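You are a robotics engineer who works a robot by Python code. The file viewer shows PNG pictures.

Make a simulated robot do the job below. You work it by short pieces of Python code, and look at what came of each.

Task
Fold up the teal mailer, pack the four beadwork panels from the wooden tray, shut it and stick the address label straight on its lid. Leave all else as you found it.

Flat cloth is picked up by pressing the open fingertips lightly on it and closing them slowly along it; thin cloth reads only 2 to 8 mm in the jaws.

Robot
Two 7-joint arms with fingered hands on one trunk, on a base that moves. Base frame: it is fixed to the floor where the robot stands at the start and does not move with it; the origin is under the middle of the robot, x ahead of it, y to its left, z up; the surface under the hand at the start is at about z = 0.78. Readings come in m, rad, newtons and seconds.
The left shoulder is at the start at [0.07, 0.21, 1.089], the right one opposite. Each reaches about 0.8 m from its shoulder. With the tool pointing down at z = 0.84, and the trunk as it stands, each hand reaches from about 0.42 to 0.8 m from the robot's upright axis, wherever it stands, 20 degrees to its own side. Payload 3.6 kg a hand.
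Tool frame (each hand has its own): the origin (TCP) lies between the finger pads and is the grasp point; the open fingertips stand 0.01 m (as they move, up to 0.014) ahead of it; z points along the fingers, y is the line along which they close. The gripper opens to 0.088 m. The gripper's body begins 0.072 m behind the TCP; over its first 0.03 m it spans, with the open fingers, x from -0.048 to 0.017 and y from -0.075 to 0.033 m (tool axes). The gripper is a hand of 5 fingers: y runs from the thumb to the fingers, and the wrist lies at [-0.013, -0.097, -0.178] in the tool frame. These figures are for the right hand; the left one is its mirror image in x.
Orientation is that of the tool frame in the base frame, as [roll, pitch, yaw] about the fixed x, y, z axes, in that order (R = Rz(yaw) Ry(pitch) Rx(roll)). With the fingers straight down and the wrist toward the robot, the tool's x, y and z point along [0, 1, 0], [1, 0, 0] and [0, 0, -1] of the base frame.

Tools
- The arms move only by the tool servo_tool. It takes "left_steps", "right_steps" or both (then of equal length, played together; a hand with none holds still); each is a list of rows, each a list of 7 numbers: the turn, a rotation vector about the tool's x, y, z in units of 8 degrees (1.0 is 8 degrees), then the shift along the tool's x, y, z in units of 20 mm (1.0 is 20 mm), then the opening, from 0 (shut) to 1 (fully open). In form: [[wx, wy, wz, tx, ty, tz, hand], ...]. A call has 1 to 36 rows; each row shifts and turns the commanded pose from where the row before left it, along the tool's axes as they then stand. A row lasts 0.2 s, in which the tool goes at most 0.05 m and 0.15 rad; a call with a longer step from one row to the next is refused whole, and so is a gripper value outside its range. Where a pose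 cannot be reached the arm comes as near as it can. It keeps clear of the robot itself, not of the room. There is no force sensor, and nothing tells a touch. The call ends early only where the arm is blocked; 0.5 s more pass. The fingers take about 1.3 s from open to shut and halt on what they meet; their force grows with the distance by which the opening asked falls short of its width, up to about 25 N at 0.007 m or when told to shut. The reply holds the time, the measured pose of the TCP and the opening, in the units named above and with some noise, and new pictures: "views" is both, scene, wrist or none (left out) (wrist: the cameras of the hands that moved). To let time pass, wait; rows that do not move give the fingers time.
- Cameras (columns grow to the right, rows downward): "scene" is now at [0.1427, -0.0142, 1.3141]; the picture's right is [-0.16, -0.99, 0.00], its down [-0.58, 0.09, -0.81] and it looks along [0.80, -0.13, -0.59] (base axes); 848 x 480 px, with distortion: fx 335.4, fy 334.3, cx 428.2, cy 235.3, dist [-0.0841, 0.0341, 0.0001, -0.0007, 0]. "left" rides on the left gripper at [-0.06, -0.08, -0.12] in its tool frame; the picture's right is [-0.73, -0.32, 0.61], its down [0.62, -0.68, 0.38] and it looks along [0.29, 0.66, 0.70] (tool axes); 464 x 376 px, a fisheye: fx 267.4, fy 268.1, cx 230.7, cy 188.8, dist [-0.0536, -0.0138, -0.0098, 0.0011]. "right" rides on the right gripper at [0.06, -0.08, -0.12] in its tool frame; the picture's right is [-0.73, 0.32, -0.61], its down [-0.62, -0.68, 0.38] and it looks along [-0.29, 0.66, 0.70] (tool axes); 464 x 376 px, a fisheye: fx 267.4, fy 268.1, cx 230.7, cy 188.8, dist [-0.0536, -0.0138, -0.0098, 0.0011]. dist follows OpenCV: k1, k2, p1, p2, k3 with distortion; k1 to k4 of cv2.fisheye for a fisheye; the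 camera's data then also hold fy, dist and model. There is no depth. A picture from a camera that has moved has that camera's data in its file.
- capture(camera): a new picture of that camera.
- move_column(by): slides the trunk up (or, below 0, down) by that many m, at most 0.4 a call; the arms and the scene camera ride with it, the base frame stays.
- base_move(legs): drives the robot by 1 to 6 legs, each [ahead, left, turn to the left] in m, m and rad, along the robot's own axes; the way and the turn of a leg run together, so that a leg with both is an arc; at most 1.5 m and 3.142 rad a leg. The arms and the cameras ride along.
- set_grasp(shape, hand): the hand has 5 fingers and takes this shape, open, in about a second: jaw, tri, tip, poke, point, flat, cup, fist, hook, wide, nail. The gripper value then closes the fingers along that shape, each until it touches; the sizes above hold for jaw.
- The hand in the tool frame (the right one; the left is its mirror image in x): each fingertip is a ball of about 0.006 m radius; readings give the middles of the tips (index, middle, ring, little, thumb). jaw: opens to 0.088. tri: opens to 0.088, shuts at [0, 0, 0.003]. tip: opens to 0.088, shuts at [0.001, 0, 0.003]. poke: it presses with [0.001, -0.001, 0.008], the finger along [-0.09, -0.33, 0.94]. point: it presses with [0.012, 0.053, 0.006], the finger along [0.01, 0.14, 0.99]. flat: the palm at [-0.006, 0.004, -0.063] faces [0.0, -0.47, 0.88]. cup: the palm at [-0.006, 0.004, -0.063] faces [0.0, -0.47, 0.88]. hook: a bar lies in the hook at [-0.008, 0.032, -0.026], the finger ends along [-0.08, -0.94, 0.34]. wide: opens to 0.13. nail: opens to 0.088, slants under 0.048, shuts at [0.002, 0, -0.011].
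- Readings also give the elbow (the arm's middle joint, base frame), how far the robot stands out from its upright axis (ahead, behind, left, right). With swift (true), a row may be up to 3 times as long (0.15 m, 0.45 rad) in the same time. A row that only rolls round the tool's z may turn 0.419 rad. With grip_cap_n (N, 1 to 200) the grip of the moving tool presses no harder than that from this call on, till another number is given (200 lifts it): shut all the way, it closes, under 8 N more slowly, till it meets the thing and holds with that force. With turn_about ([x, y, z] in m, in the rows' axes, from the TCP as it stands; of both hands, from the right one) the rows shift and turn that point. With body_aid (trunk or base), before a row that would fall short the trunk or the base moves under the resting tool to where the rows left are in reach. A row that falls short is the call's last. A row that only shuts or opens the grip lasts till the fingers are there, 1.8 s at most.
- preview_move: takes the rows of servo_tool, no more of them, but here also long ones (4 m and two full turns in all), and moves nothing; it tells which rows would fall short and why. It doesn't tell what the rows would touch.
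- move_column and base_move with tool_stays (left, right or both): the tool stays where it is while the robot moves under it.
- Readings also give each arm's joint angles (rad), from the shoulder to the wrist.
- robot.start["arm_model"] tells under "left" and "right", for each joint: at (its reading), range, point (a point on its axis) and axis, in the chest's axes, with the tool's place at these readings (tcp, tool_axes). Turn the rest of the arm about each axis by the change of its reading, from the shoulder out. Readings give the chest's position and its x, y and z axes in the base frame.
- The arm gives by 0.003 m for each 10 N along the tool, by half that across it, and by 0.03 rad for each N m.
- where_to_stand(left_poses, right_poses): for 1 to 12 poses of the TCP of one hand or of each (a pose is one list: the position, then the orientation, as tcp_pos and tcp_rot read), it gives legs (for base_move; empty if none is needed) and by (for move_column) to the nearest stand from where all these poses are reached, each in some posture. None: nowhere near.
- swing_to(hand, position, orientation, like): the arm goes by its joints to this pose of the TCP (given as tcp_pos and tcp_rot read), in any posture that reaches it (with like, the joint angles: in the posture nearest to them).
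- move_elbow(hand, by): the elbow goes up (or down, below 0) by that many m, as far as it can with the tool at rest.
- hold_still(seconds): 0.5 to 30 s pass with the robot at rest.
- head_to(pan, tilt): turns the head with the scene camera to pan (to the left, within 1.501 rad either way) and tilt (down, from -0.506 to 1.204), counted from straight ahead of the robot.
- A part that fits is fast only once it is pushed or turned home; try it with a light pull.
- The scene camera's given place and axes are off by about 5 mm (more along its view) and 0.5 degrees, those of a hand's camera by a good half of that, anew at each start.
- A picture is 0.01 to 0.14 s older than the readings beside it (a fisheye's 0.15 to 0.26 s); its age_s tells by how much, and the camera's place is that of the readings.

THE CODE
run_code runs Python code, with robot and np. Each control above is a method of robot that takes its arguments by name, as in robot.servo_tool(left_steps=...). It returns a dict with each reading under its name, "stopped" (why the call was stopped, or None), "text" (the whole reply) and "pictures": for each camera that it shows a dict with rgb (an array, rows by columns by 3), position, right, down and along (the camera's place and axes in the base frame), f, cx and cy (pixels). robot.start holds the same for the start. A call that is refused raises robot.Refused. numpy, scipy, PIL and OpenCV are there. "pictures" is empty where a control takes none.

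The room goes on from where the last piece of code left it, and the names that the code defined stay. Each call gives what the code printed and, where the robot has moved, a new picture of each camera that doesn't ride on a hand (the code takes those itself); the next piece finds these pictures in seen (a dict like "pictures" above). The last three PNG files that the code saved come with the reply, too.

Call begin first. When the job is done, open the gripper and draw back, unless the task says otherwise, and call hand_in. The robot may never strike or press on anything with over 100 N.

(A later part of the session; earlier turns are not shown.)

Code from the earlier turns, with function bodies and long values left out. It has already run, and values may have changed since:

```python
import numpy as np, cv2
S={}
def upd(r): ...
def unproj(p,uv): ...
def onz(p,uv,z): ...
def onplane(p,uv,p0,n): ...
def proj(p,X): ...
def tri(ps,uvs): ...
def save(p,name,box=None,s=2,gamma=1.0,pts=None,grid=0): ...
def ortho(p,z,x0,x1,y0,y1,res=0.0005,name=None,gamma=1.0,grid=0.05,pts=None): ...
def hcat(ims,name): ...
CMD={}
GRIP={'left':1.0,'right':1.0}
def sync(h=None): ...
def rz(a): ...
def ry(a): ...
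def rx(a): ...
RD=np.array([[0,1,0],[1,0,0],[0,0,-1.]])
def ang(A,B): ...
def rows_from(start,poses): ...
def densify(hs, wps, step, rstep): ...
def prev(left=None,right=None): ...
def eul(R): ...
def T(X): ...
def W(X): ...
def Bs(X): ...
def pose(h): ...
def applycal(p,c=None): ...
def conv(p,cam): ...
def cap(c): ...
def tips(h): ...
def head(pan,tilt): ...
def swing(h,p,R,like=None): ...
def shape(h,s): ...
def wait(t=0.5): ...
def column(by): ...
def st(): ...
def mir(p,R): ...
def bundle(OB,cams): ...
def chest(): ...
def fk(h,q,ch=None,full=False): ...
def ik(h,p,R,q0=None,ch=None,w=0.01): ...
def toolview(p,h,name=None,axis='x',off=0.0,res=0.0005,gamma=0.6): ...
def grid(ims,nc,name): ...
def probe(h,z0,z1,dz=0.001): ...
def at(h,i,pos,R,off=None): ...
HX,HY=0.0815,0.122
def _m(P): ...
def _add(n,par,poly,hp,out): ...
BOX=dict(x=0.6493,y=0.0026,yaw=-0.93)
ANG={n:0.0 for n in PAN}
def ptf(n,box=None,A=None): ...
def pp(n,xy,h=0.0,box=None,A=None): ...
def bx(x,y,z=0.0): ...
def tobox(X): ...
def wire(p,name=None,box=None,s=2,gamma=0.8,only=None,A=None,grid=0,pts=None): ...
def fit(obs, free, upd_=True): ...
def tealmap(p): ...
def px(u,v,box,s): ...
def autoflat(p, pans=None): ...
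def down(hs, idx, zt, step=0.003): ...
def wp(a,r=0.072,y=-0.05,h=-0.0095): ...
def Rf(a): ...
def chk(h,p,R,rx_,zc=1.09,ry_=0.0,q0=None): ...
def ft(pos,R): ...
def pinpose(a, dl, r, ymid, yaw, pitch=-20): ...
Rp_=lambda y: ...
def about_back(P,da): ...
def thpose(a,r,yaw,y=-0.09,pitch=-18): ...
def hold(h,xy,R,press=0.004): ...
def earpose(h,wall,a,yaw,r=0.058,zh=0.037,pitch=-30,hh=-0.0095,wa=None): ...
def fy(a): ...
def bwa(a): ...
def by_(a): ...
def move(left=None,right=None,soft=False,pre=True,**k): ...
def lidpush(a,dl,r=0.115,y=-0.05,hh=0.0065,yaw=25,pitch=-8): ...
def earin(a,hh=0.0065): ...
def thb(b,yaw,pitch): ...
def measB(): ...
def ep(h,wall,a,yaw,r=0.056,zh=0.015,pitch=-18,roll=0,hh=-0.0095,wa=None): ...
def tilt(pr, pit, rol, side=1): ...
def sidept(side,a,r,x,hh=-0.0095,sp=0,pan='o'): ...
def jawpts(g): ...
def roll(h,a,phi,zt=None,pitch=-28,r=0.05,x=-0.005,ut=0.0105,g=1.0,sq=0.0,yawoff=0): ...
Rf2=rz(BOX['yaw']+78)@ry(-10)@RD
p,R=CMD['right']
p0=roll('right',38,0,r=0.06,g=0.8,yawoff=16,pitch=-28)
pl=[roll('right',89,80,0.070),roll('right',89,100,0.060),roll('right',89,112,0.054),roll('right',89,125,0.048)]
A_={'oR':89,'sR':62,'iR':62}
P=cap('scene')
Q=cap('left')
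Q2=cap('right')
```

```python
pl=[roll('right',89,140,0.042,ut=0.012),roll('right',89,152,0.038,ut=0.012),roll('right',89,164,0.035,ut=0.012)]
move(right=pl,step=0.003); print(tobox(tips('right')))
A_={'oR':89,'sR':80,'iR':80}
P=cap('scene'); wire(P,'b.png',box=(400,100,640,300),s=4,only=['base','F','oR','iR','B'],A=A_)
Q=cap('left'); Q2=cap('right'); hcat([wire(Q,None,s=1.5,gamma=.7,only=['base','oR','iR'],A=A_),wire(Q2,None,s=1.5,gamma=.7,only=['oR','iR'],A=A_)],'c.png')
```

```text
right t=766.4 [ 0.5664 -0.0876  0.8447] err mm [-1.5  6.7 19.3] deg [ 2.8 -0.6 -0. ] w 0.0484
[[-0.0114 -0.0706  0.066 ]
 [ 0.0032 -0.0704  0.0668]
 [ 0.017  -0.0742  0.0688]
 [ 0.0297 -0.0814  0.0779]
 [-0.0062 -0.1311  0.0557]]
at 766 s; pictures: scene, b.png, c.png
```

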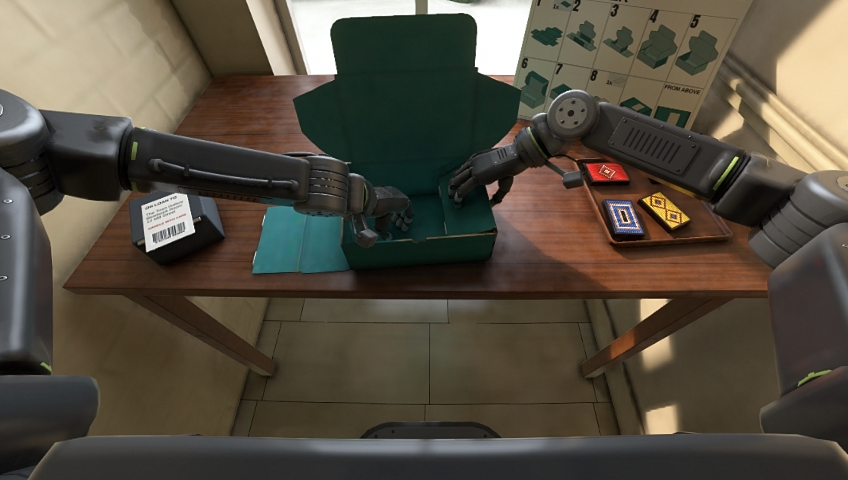

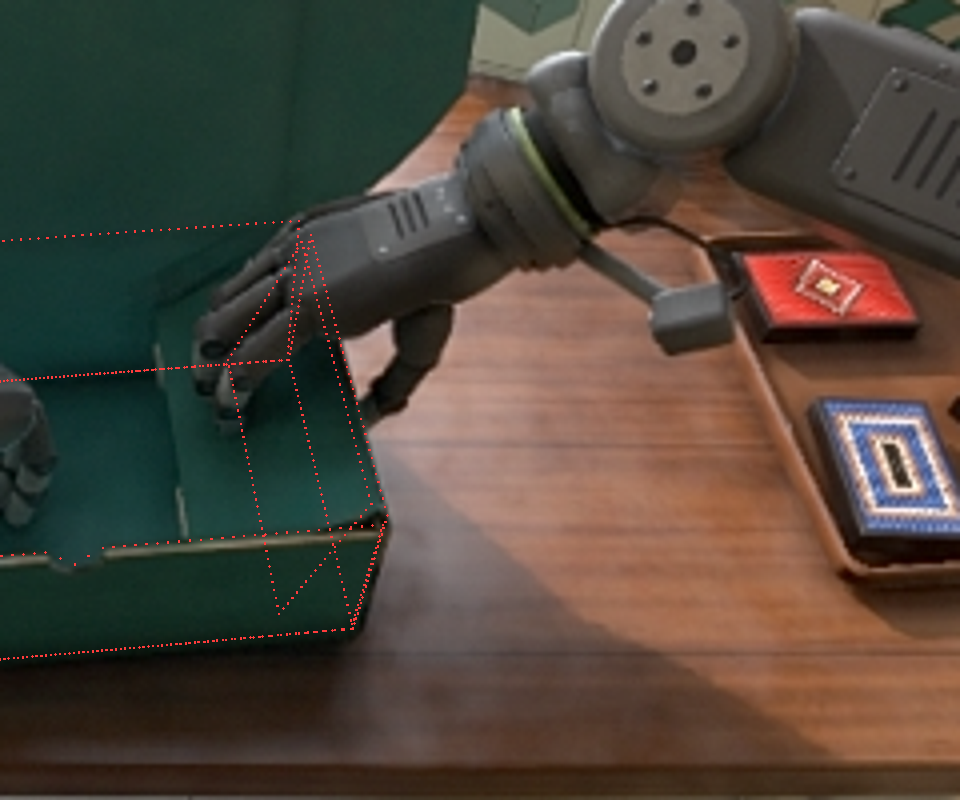

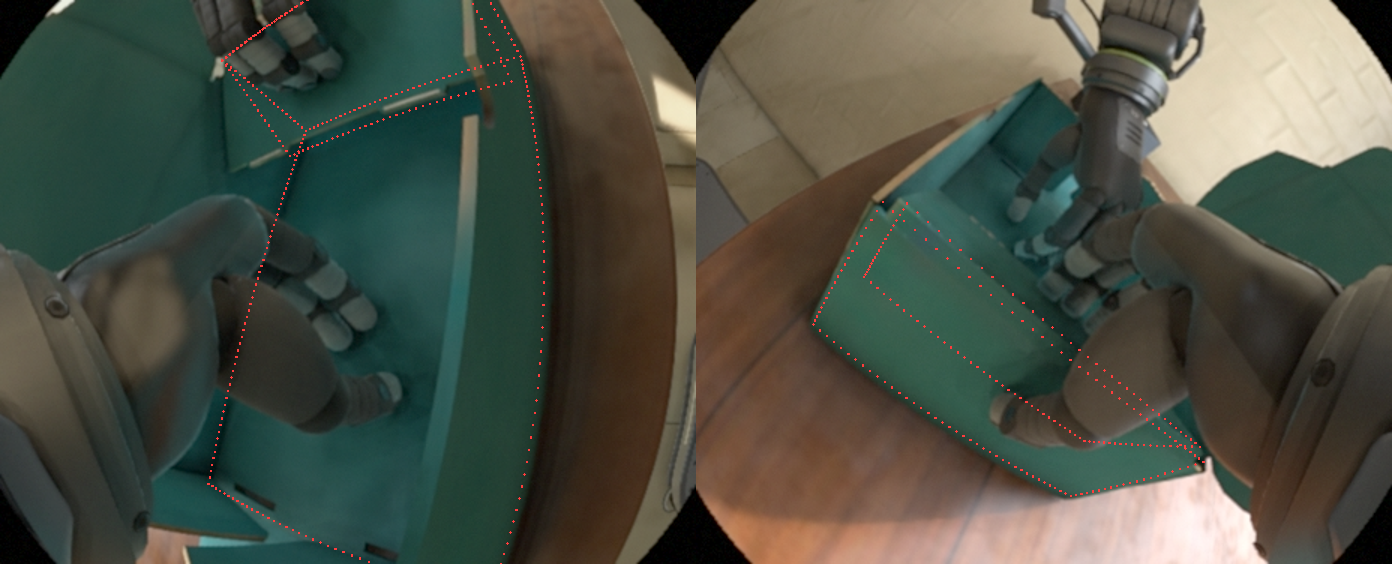

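```python
move(right=[roll('right',89,140,0.044,ut=0.013),roll('right',89,115,0.055,ut=0.013),roll('right',89,100,0.060,ut=0.013)],step=0.008); print(tobox(tips('right')))
wait(0.5)
P=cap('scene'); save(P,'b.png',box=(430,150,530,270),s=8,gamma=.6)
Q=cap('left'); Q2=cap('right'); hcat([save(Q,None,box=(110,0,350,150),s=3.5,gamma=.6),save(Q2,None,box=(50,90,250,260),s=3.5,gamma=.6)],'c.png')
```

```text
right t=769.1 [ 0.5658 -0.0813  0.861 ] err mm [-1.2  2.1 -1.3] deg [ 0.   0.1 -0.1] w 0.0594
[[-0.0116 -0.0673  0.0896]
 [ 0.0028 -0.0664  0.0902]
 [ 0.0168 -0.0673  0.093 ]
 [ 0.0301 -0.0707  0.1032]
 [-0.0055 -0.1349  0.0608]]
at 770 s; pictures: scene, b.png, c.png
```

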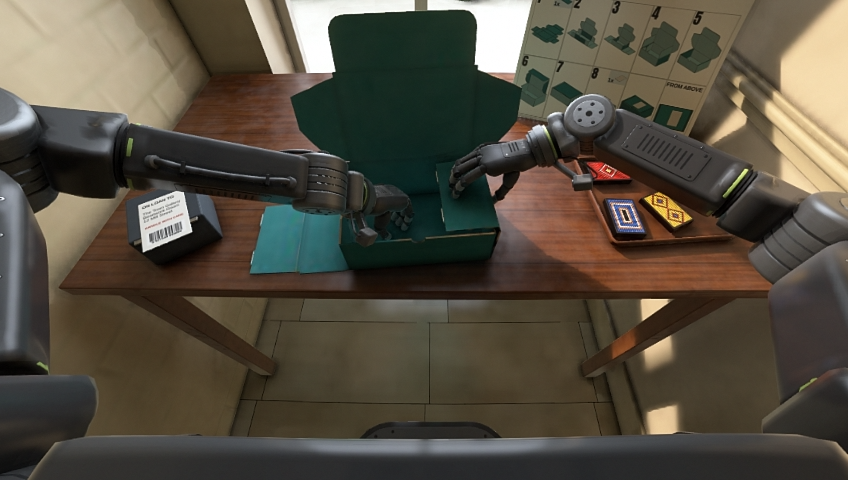

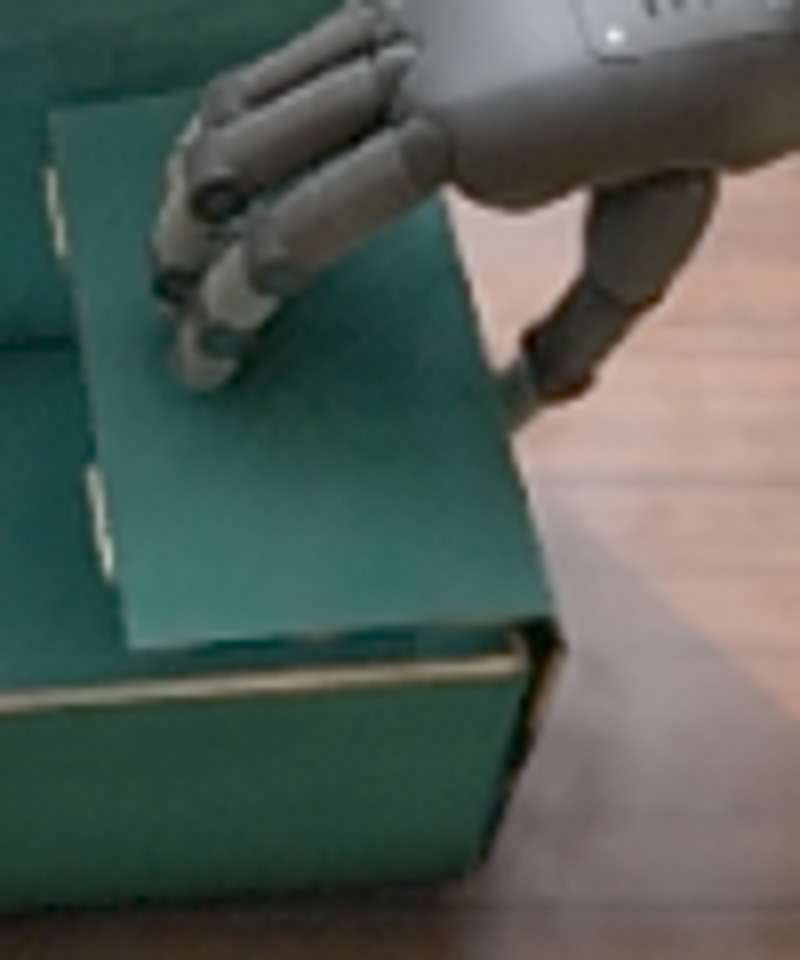

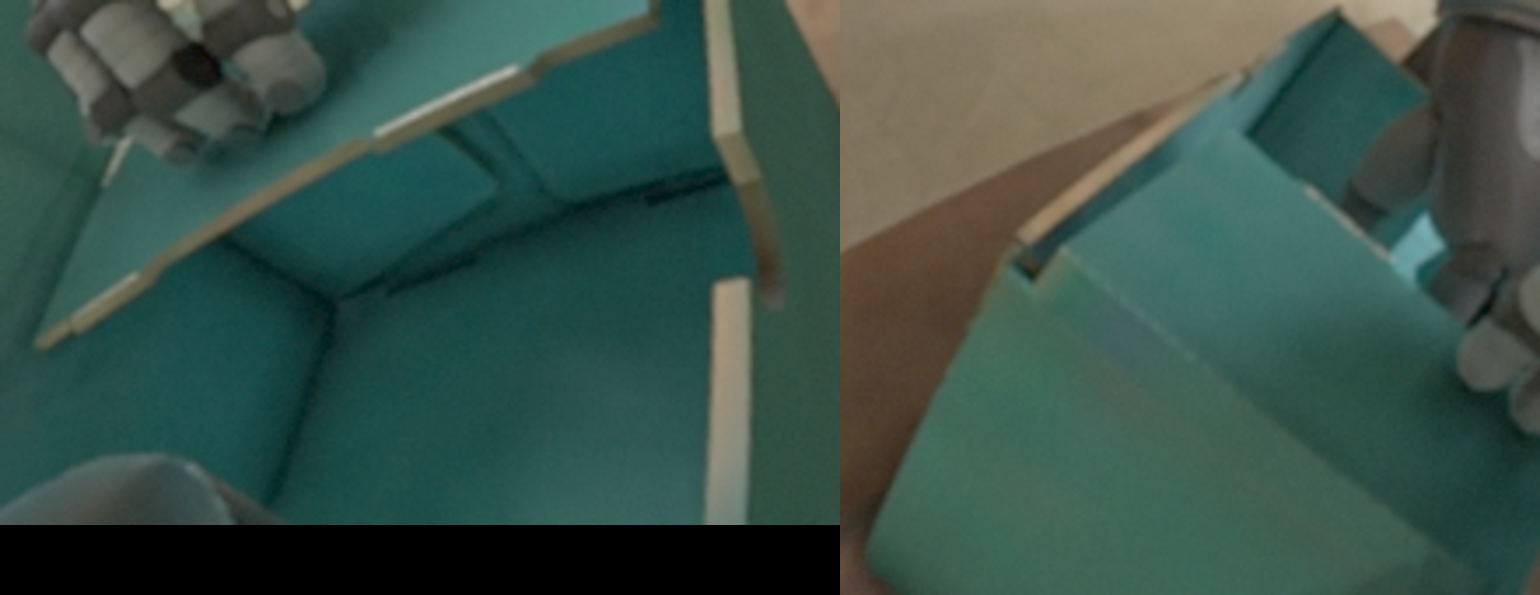

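```python
bq=(110,0)
def onb(p,uv,axis,val):
    n=rz(BOX['yaw'])[:,axis]; p0=bx(*[val if i==axis else 0 for i in range(3)]); return tobox(onplane(p,[uv],p0,n)[0])
for n,uv in[('corner',(335,302)),('slotB a',(388,291)),('slotB b',(478,259)),('slotF a',(647,197))]:
    print(n,onb(Q,px(*uv,bq,3.5),2,0.0))
for y in (-0.121,-0.118,-0.115,-0.112,-0.109):
    print(y,'back tip',onb(Q,px(497,190,bq,3.5),1,y),'front tip',onb(Q,px(553,205,bq,3.5),1,y))
hcat([wire(Q,None,box=(110,0,350,150),s=5,gamma=.6,only=['base','eBR','eFR','B'])],'c.png')
```

```text
corner [ 0.0782 -0.1214  0.    ]
slotB a [ 0.0546 -0.1155  0.    ]
slotB b [ 0.0218 -0.1138  0.    ]
slotF a [-0.0295 -0.1155  0.    ]
-0.121 back tip [ 0.0069 -0.121   0.0141] front tip [-0.0033 -0.121   0.0033]
-0.118 back tip [ 0.0051 -0.118   0.016 ] front tip [-0.005  -0.118   0.0053]
-0.115 back tip [ 0.0032 -0.115   0.0178] front tip [-0.0066 -0.115   0.0073]
-0.112 back tip [ 0.0014 -0.112   0.0196] front tip [-0.0083 -0.112   0.0093]
-0.109 back tip [-0.0004 -0.109   0.0214] front tip [-0.01   -0.109   0.0113]
at 770 s; pictures: c.png
```

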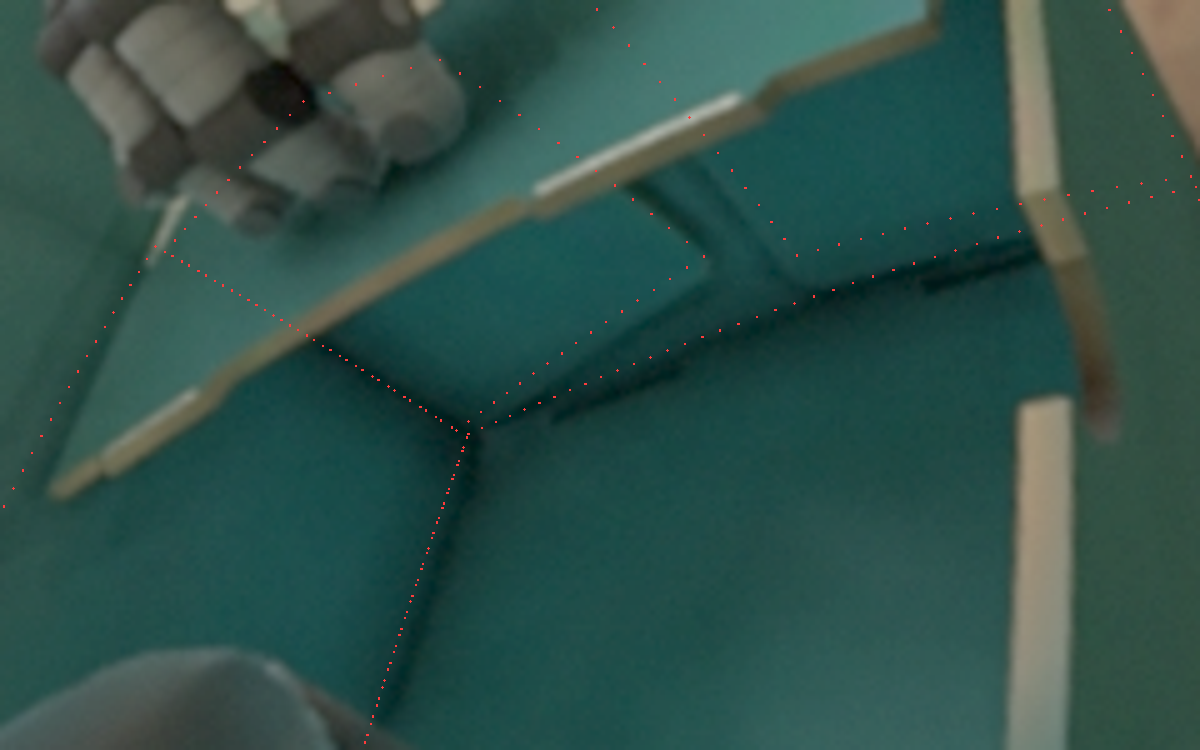

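```python
pl=[roll('right',86,85,g=0.85,pitch=-28),roll('right',78,65,g=0.9),roll('right',66,52,g=0.9),roll('right',54,45,g=0.9,yawoff=4),roll('right',42,38,g=0.9,yawoff=8)]
move(right=pl,step=0.008); wait(0.5)
P=cap('scene'); A_={'oR':50,'sR':27,'iR':27}; wire(P,'b.png',box=(400,100,600,290),s=5,only=['base','F','oR','iR','B','eBR','eFR'],A=A_)
Q=cap('left'); Q2=cap('right'); hcat([wire(Q,None,box=(110,0,370,170),s=3,gamma=.6,only=['base','eBR','eFR','B','F'],A=A_),wire(Q2,None,s=1.5,gamma=.7,only=['oR','iR','F'],A=A_)],'c.png')
```

```text
right t=774.8 [ 0.5729 -0.2241  0.8742] err mm [-1.2  2.5  0.2] deg [ 0.  -0.2 -0.3] w 0.0783
at 775 s; pictures: scene, b.png, c.png
```

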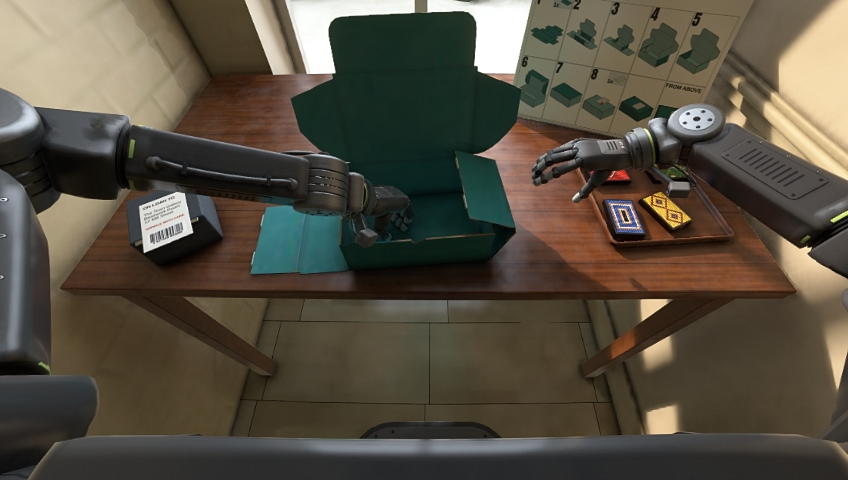

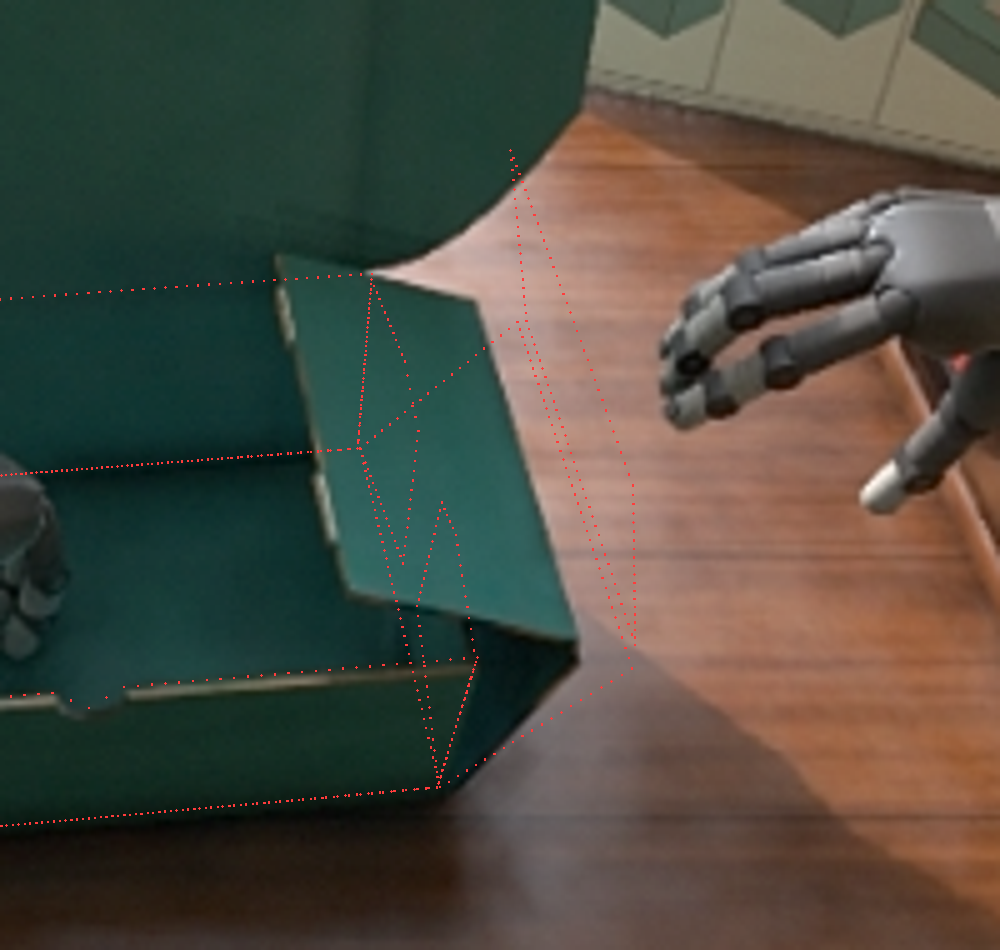

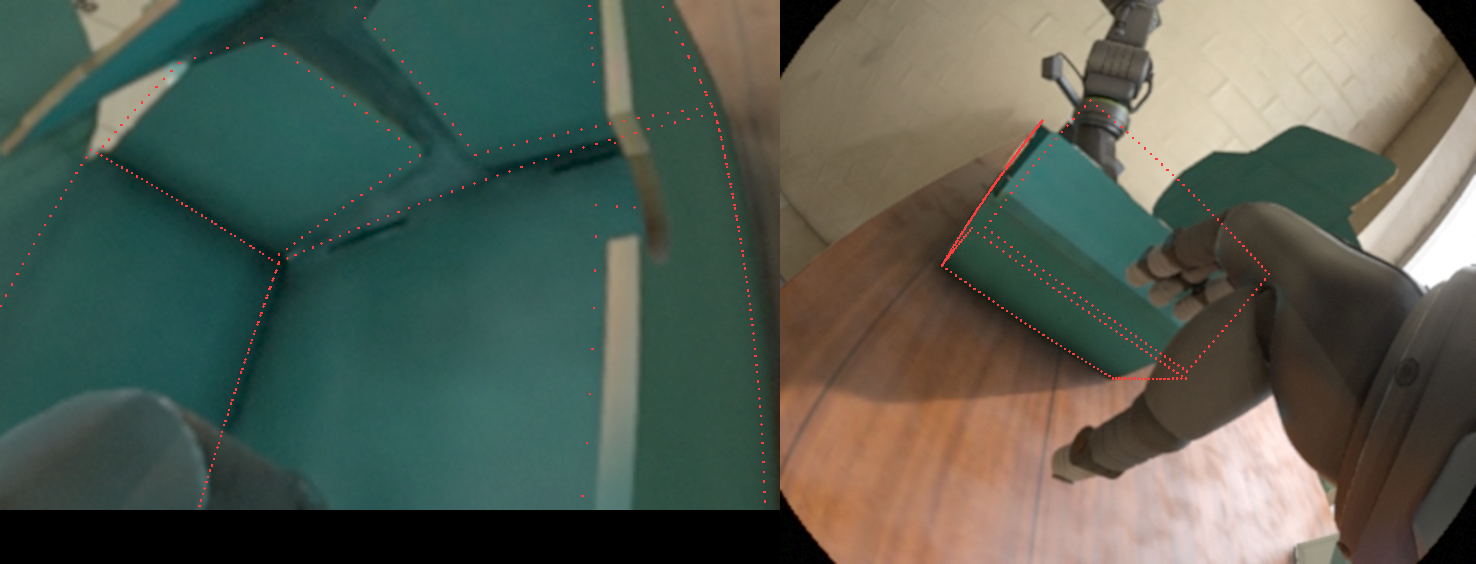

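```python
bs=(400,100); ANG.update(oR=64,sR=45,iR=45)
obs=[(Q,'F',(-.1655,.011),px(608,238,bq,3)),(Q,'F',(-.1655,-.011),px(608,117,bq,3)),(P,'F',(-.1655,-.011),px(128,690,bs,5)),
 (Q,'eBR',(.0845,-.197),px(422,168,bq,3)),(Q,'eBR',(.159,-.173),px(187,62,bq,3)),(Q,'eBR',(.146,-.197),px(267,36,bq,3)),(Q,'B',(.1635,-.121),px(92,157,bq,3)),(Q,'eFR',(-.0845,-.197),px(490,172,bq,3)),
 (P,'iR',(.076,-.294),px(277,257,bs,5)),(P,'iR',(-.076,-.294),px(348,595,bs,5)),(P,'oR',(-HX,-.2065),px(572,658,bs,5)),(P,'iR',(.076,-.212),px(470,303,bs,5))]
fit(obs,['F','B','eBR','eFR','oR','iR'])
print(tobox(pp('eBR',(.159,-.173))),tobox(pp('eFR',(-.160,-.173))),tobox(pp('eBR',(.161,-.121))),tobox(pp('eFR',(-.163,-.121))))
for n,uv in[('ear top corner',(187,62)),('chamfer end',(267,36)),('root top',(103,152)),('tip bottom',(422,168))]:
    print(n,onb(Q,px(*uv,bq,3),1,-0.118))
```

```text
{'F': 87.2, 'B': 81.2, 'eBR': 89.3, 'eFR': 90.7, 'oR': 65.5, 'iR': 49.2} res [ -2.9 -11.2  -3.8 -11.8  -0.7  -0.4   0.5  -2.1  -1.    0.6   0.    1.7   0.5  -3.3  -6.   -0.9  -1.1  -0.5  -0.7  -0.6   2.1  -1.3   0.6  -0.4]
[ 0.0419 -0.1216  0.0845] [-0.0334 -0.1203  0.081 ] [ 0.0936 -0.121   0.0786] [-0.0855 -0.121   0.0814]
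ear top corner [ 0.0379 -0.118   0.0853]
chamfer end [ 0.0124 -0.118   0.0778]
root top [ 0.0899 -0.118   0.0781]
tip bottom [ 0.0063 -0.118   0.015 ]
at 775 s; pictures: none, as the robot has not moved
```

```python
p,R=CMD['left']; move(left=[(p+[0,0,0.012],R),(p+[0,0,0.125],R)],step=0.015)
shape('left','tip')
P=cap('scene'); wire(P,'b.png',box=(220,100,560,320),s=3)
Re=rz(BOX['yaw']-72)@ry(-8)@rx(8)@RD
pe=bx(0.026,0.1245,0.056)
print(Re[:,2], tobox(pe+Re@np.array([0.048,0.03,-0.07])), tobox(pe+Re@np.array([0.013,-0.097,-0.178])))
r=prev(left=[(pe+[0,0,0.075],Re,0.35),(pe,Re,0.35)])
```

```text
left t=777.6 [0.5453 0.0576 0.9129] err mm [-1.7 -1.1  0.9] deg [ 0.1 -0.2 -0. ] w 0.0225
left tip [[-0.0002, 0.0489, 0.0022], [0.0083, -0.0016, -0.0361], [0.0211, -0.0064, -0.0451], [0.0298, -0.0066, -0.0475], [-0.0009, -0.0488, 0.0024]]
[ 0.1822 -0.0718 -0.9806] [0.0679 0.118  0.1354] [-0.0227  0.2357  0.2188]
every row is in reach
left fingertips at the last pose, as now bent (base frame): [[0.622, -0.153, 0.844], [0.616, -0.097, 0.875], [0.628, -0.09, 0.885], [0.637, -0.088, 0.888], [0.61, -0.057, 0.83]]
at 778 s; pictures: scene, b.png
```

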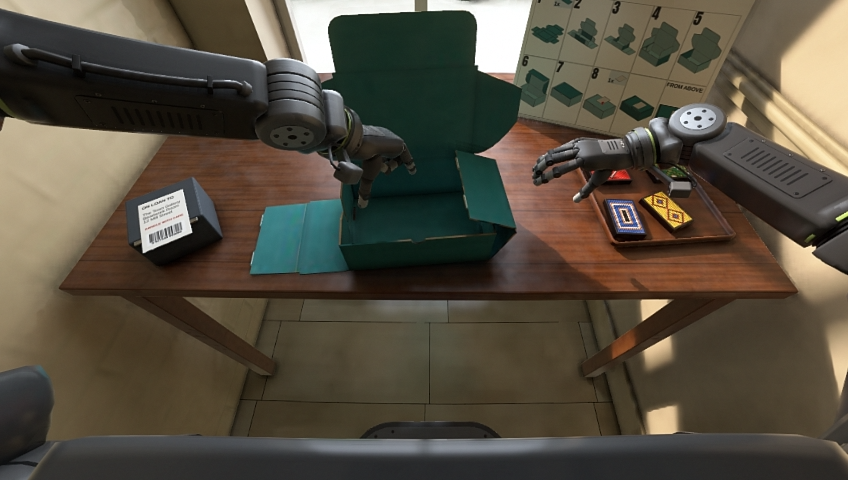

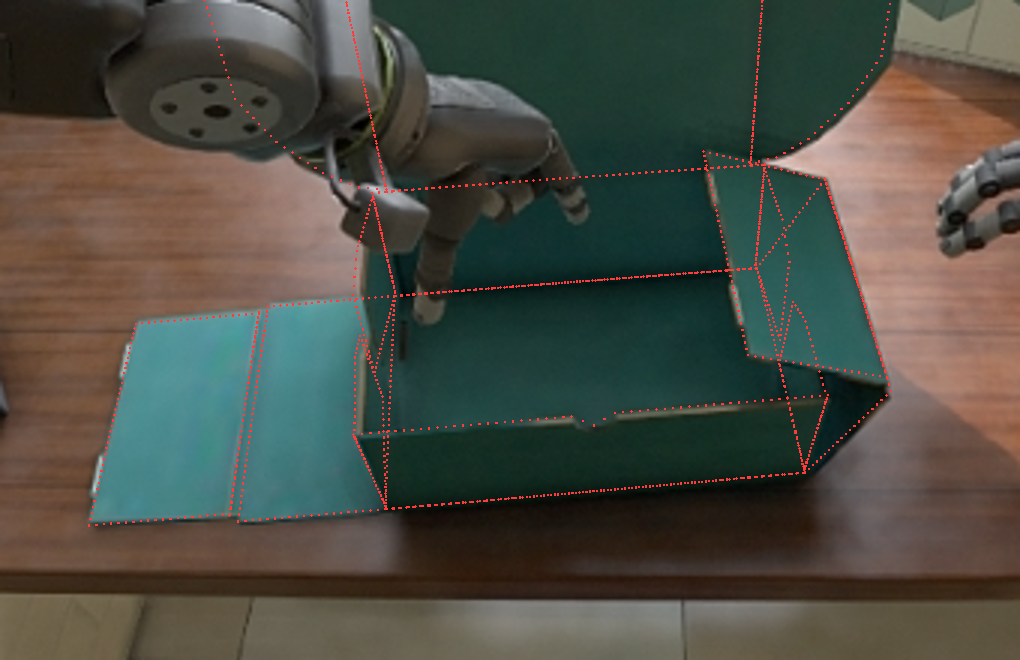

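```python
pe=bx(0.027,0.1240,0.060)
move(left=[(pe+[0,0,0.065],Re,0.35)],step=0.02)
move(left=[(pe,Re,0.35)],step=0.008); print(tobox(tips('left')))
Q=cap('left'); i1=wire(Q,None,s=1.5,gamma=.7,only=['base','eBL','eFL','B'])
move(left=[(pe,Re,0.0)],grip_cap_n=22); wait(0.5); print(tobox(tips('left')))
Q=cap('left'); hcat([i1,wire(Q,None,s=1.5,gamma=.7,only=['base','eBL','eFL','B'])],'c.png')
```

```text
left t=780.9 [0.5786 0.1444 0.9082] err mm [ 0.4 -1.6  0.2] deg [-0.2  0.2  0. ] w 0.0289
left t=783.1 [0.577  0.145  0.8427] err mm [-1.2 -0.9 -0.3] deg [-0.2  0.2  0. ] w 0.0294
[[0.0331 0.1029 0.0585]
 [0.0238 0.1319 0.0988]
 [0.0354 0.1406 0.107 ]
 [0.0436 0.1447 0.1145]
 [0.0188 0.1441 0.0548]]
left t=785.1 [0.5772 0.1459 0.8414] err mm [-1.  -0.  -1.6] deg [-0.2  0.1  0. ] w 0.0
[[0.0249 0.1221 0.0553]
 [0.0233 0.1334 0.106 ]
 [0.0349 0.1405 0.1125]
 [0.0423 0.1445 0.1179]
 [0.0257 0.1304 0.0556]]
at 786 s; pictures: scene, c.png
```

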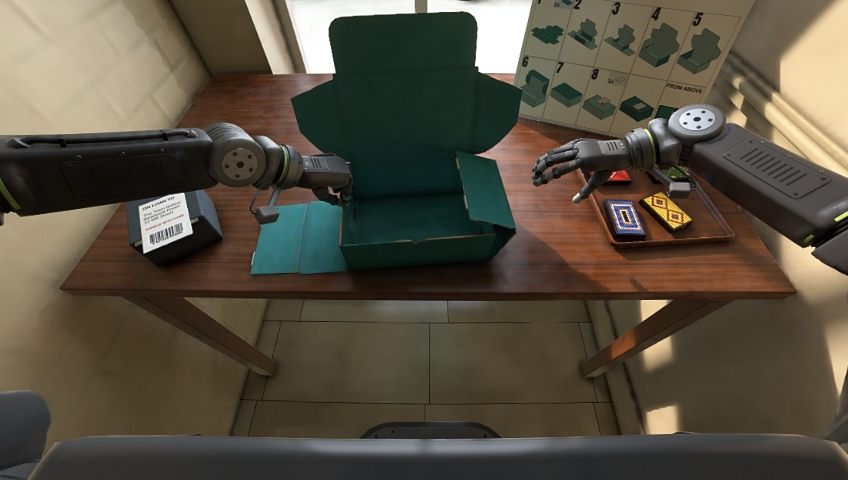

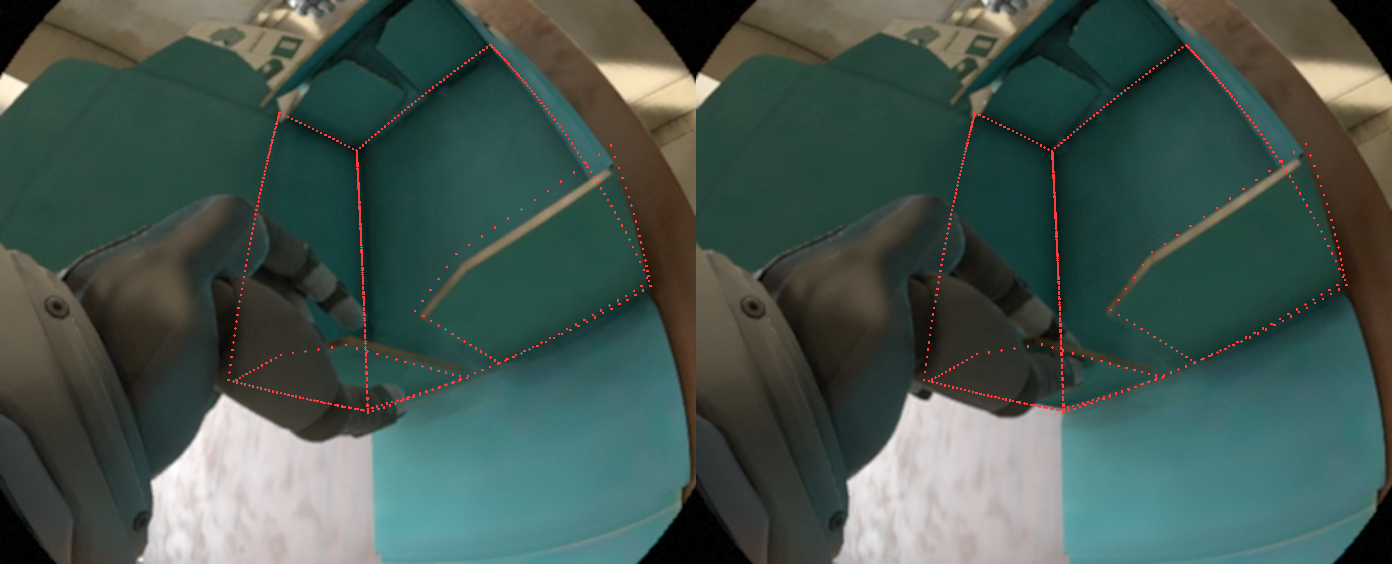

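```python
def dbox(v): return rz(BOX['yaw'])@np.array(v,float)
for d in [(-0.004,-0.001,-0.004),(-0.007,-0.002,-0.008),(-0.009,-0.002,-0.0115),(-0.0095,-0.002,-0.014),(-0.0095,-0.002,-0.0165)]:
    move(left=[(pe+dbox(d),Re)],step=0.002)
print(tobox(tips('left')))
P=cap('scene'); wire(P,'b.png',box=(220,0,560,300),s=3,A={'B':90})
Q=cap('left'); wire(Q,'c.png',s=2,gamma=.7,only=['base','eBL','eFL','B','eBR','eFR'],A={'B':90})
```

```text
left t=786.6 [0.5741 0.1427 0.8381] err mm [-0.2 -1.9 -0.9] deg [-0.1  0.2  0.1] w 0.0
left t=787.7 [0.5707 0.1442 0.8335] err mm [-0.7  0.9 -1.5] deg [-0.2  0.1  0. ] w 0.0
left t=788.5 [0.5694 0.1422 0.8322] err mm [-0.1 -1.   0.7] deg [-0.1 -0.   0. ] w 0.0
left t=789.2 [0.5683 0.1423 0.8307] err mm [-0.6 -0.9  1.7] deg [-0.1 -0.2  0.1] w 0.0
left t=790.2 [0.5671 0.1418 0.8296] err mm [-1.9 -1.3  3.1] deg [-0.1 -0.5 -0.2] w 0.0
[[0.0143 0.1189 0.0434]
 [0.0128 0.1294 0.0955]
 [0.0239 0.1364 0.1029]
 [0.0325 0.1414 0.1077]
 [0.013  0.1274 0.0433]]
at 790 s; pictures: scene, b.png, c.png
```

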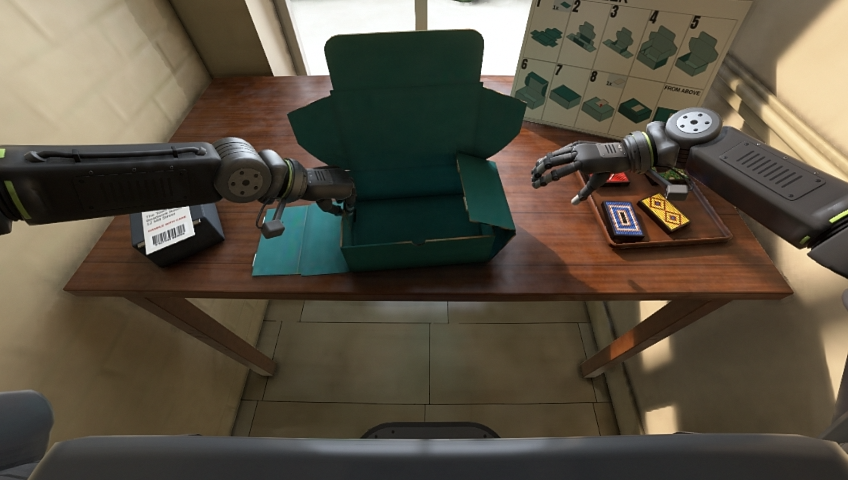

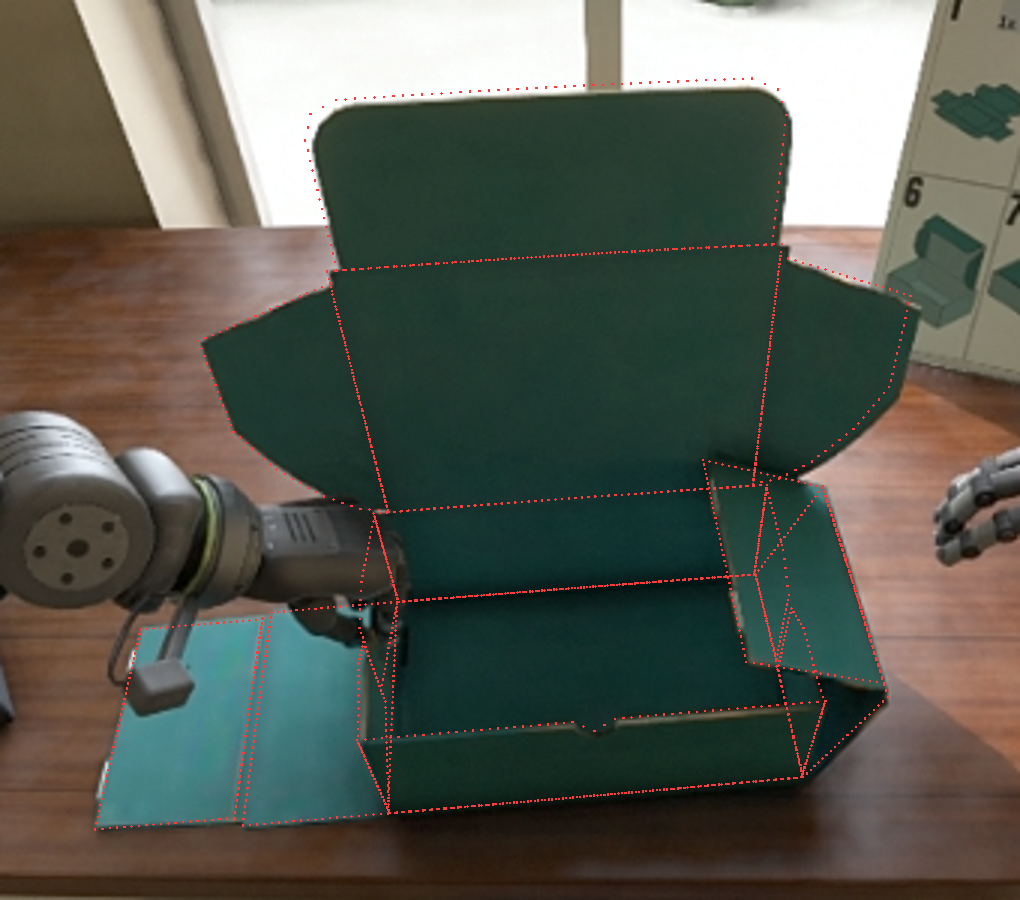

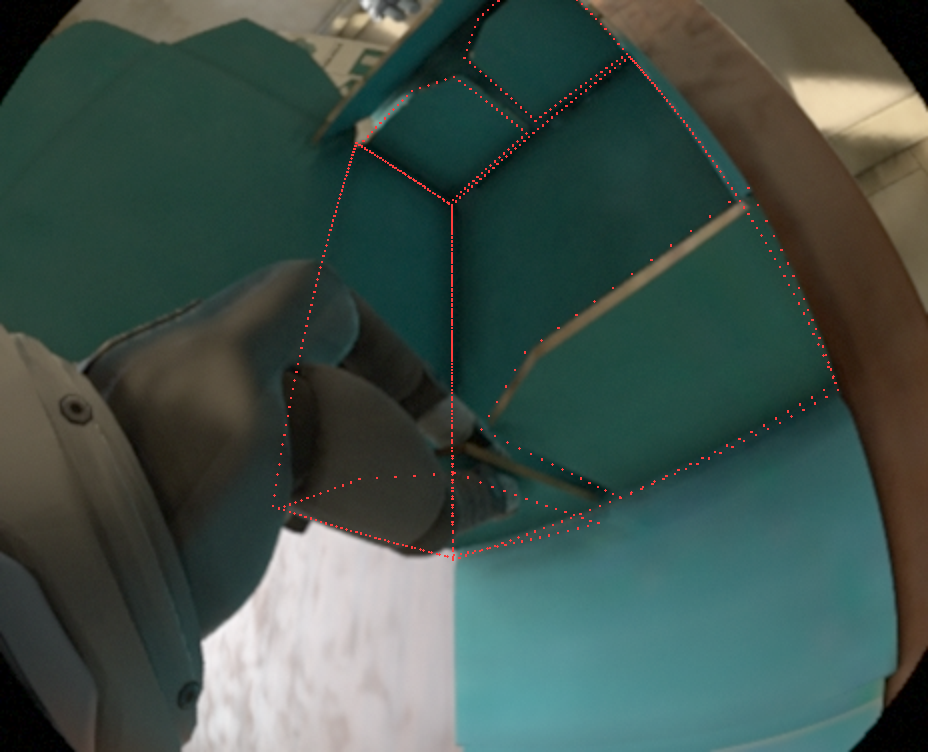

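```python
ANG['B']=91
def guarded(h,pl,lim=0.006,step=0.003,**k):
    for i,w in enumerate(pl):
        move(**{h:[w]},step=step,quiet=True,pre=False,**k)
        e=pose(h)[0]-CMD[h][0]; print(i,'err',np.round(e*1000,1),'w',S[h+'_gripper_width'],'g',round(GRIP[h]*0.088,4),'mid',np.round(tobox(tips(h)[1]),4),'th',np.round(tobox(tips(h)[4]),4))
        if np.linalg.norm(e)>lim: print('STOP'); return False
    return True
move(right=[roll('right',55,62,g=0.85),roll('right',62,82,g=0.8)],step=0.01)
move(right=[roll('right',70,94,g=0.78),roll('right',78,97,g=0.76),roll('right',85,99,g=0.74)],step=0.004)
ok=guarded('right',[roll('right',89,ph,zt,ut=0.012) for ph,zt in[(104,0.058),(114,0.053),(122,0.049),(130,0.046),(138,0.043)]])
A_={'oR':89,'sR':68,'iR':68}
P=cap('scene'); wire(P,'b.png',box=(400,100,640,300),s=4,only=['base','F','oR','iR','B'],A=A_)
Q=cap('left'); Q2=cap('right'); hcat([wire(Q,None,box=(120,0,360,200),s=3,gamma=.7,only=['base','oR','iR'],A=A_),wire(Q2,None,s=1.5,gamma=.7,only=['oR','iR'],A=A_)],'c.png')
```

```text
right t=793.2 [ 0.5714 -0.1402  0.8844] err mm [-1.   3.2 -0.3] deg [-0.  -0.  -0.1] w 0.0705
right t=796.8 [ 0.5685 -0.0898  0.8642] err mm [0.9 0.9 1. ] deg [-0.  -0.  -0.1] w 0.0657
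0 err [1.3 2.3 0.6] w 0.0379 g 0.0594 mid [ 0.0061 -0.0758  0.0843] th [-0.0038 -0.1204  0.0669]
1 err [ 0.   1.  -1.3] w 0.062 g 0.057 mid [ 0.005  -0.0657  0.0788] th [-0.004  -0.1346  0.0533]
2 err [-0.1  2.8  1.2] w 0.0513 g 0.0543 mid [ 0.0045 -0.0679  0.0737] th [-0.0051 -0.1272  0.0539]
3 err [0.  1.5 0.5] w 0.0521 g 0.0505 mid [ 0.0051 -0.0721  0.0661] th [-0.005  -0.133   0.0482]
4 err [-0.9  1.6  2.9] w 0.0472 g 0.046 mid [ 0.0032 -0.0742  0.0619] th [-0.0063 -0.132   0.0482]
at 802 s; pictures: scene, b.png, c.png
```

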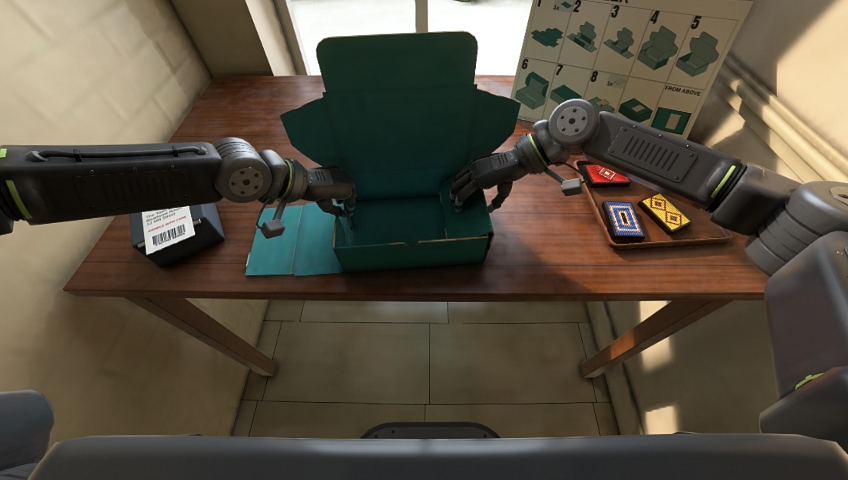

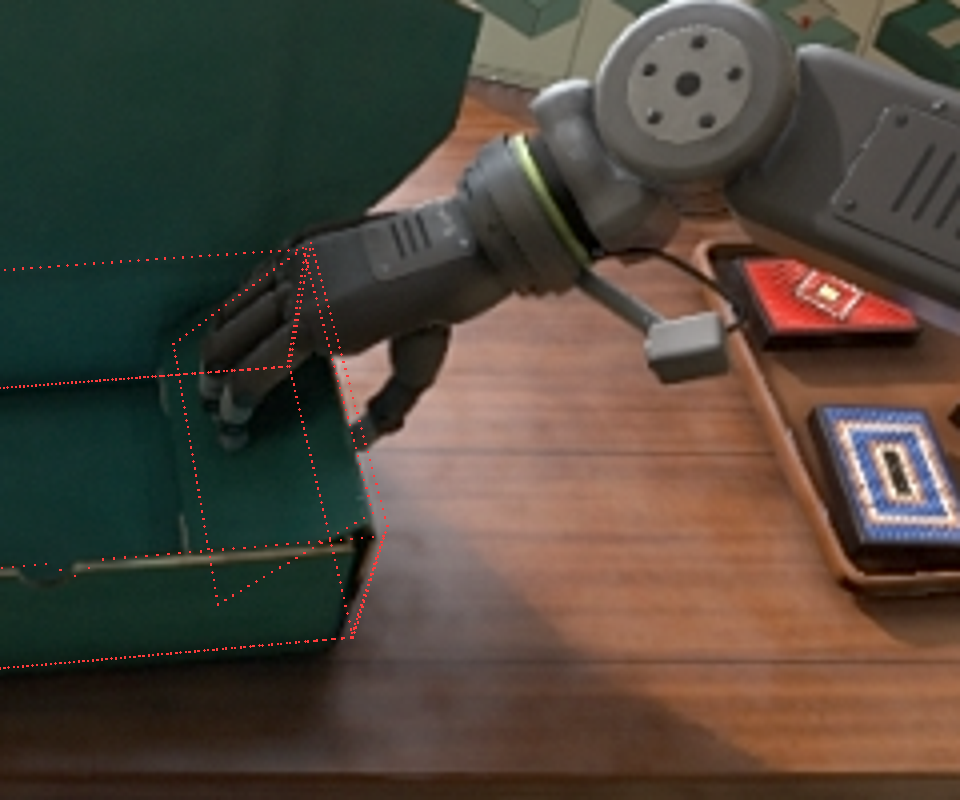

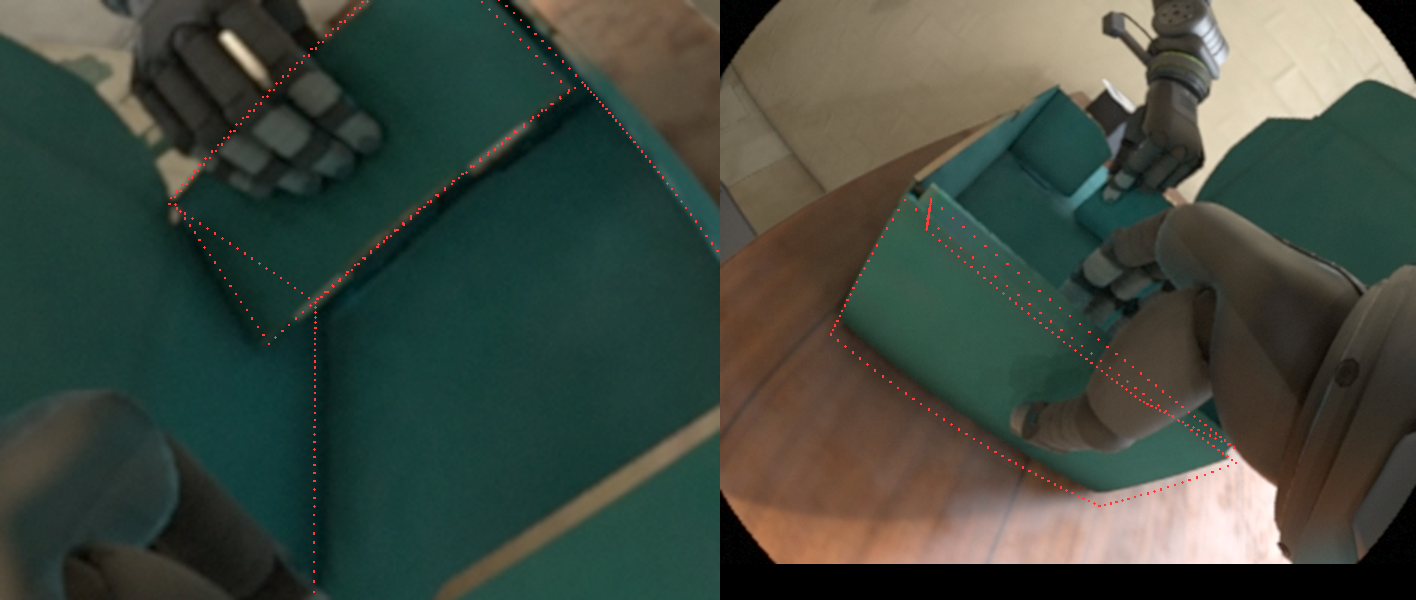

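```python
wire(P,'b.png',box=(220,160,520,300),s=4,only=['base','F','oL','iL'],grid=20)
ANG.update(oR=83,sR=68,iR=68,F=87)
bs=(400,100)
fit([(P,'iL',(-.076,.294),(246.3,276)),(P,'F',(-.1655,-.121),px(352,548,bs,4)),(P,'F',(-.1655,-.011),px(76,567,bs,4)),(P,'base',(-HX,HY),(342,273)),(Q,'base',(HX,-HY),px(325,305,(120,0),3)),(Q2,'base',(-HX,-HY),px(840-720,322,(0,0),1.5)),(Q2,'base',(HX,-HY),px(1100-720,490,(0,0),1.5))],['x','y','yaw'])
wire(P,'a.png',box=(220,160,520,300),s=4,only=['base','F','oL','iL','oR','iR'])
print(tobox(tips('right')),tobox(tips('left')))
```

```text
{'x': 0.5604, 'y': 0.0293, 'yaw': 5.0} res [-0.3  0.8  2.  -1.4  0.5 -0.5  1.7 -1.2 -2.4  2.2 -0.4 -2.9 -0.3  0.8]
[[-0.0094 -0.084   0.0616]
 [ 0.0047 -0.0836  0.0619]
 [ 0.0182 -0.0867  0.0643]
 [ 0.0317 -0.0868  0.0755]
 [-0.0045 -0.1414  0.0482]] [[0.017  0.1095 0.0422]
 [0.0146 0.1208 0.0944]
 [0.0257 0.1279 0.1018]
 [0.0344 0.1329 0.1065]
 [0.014  0.1179 0.0416]]
at 802 s; pictures: b.png, a.png
```

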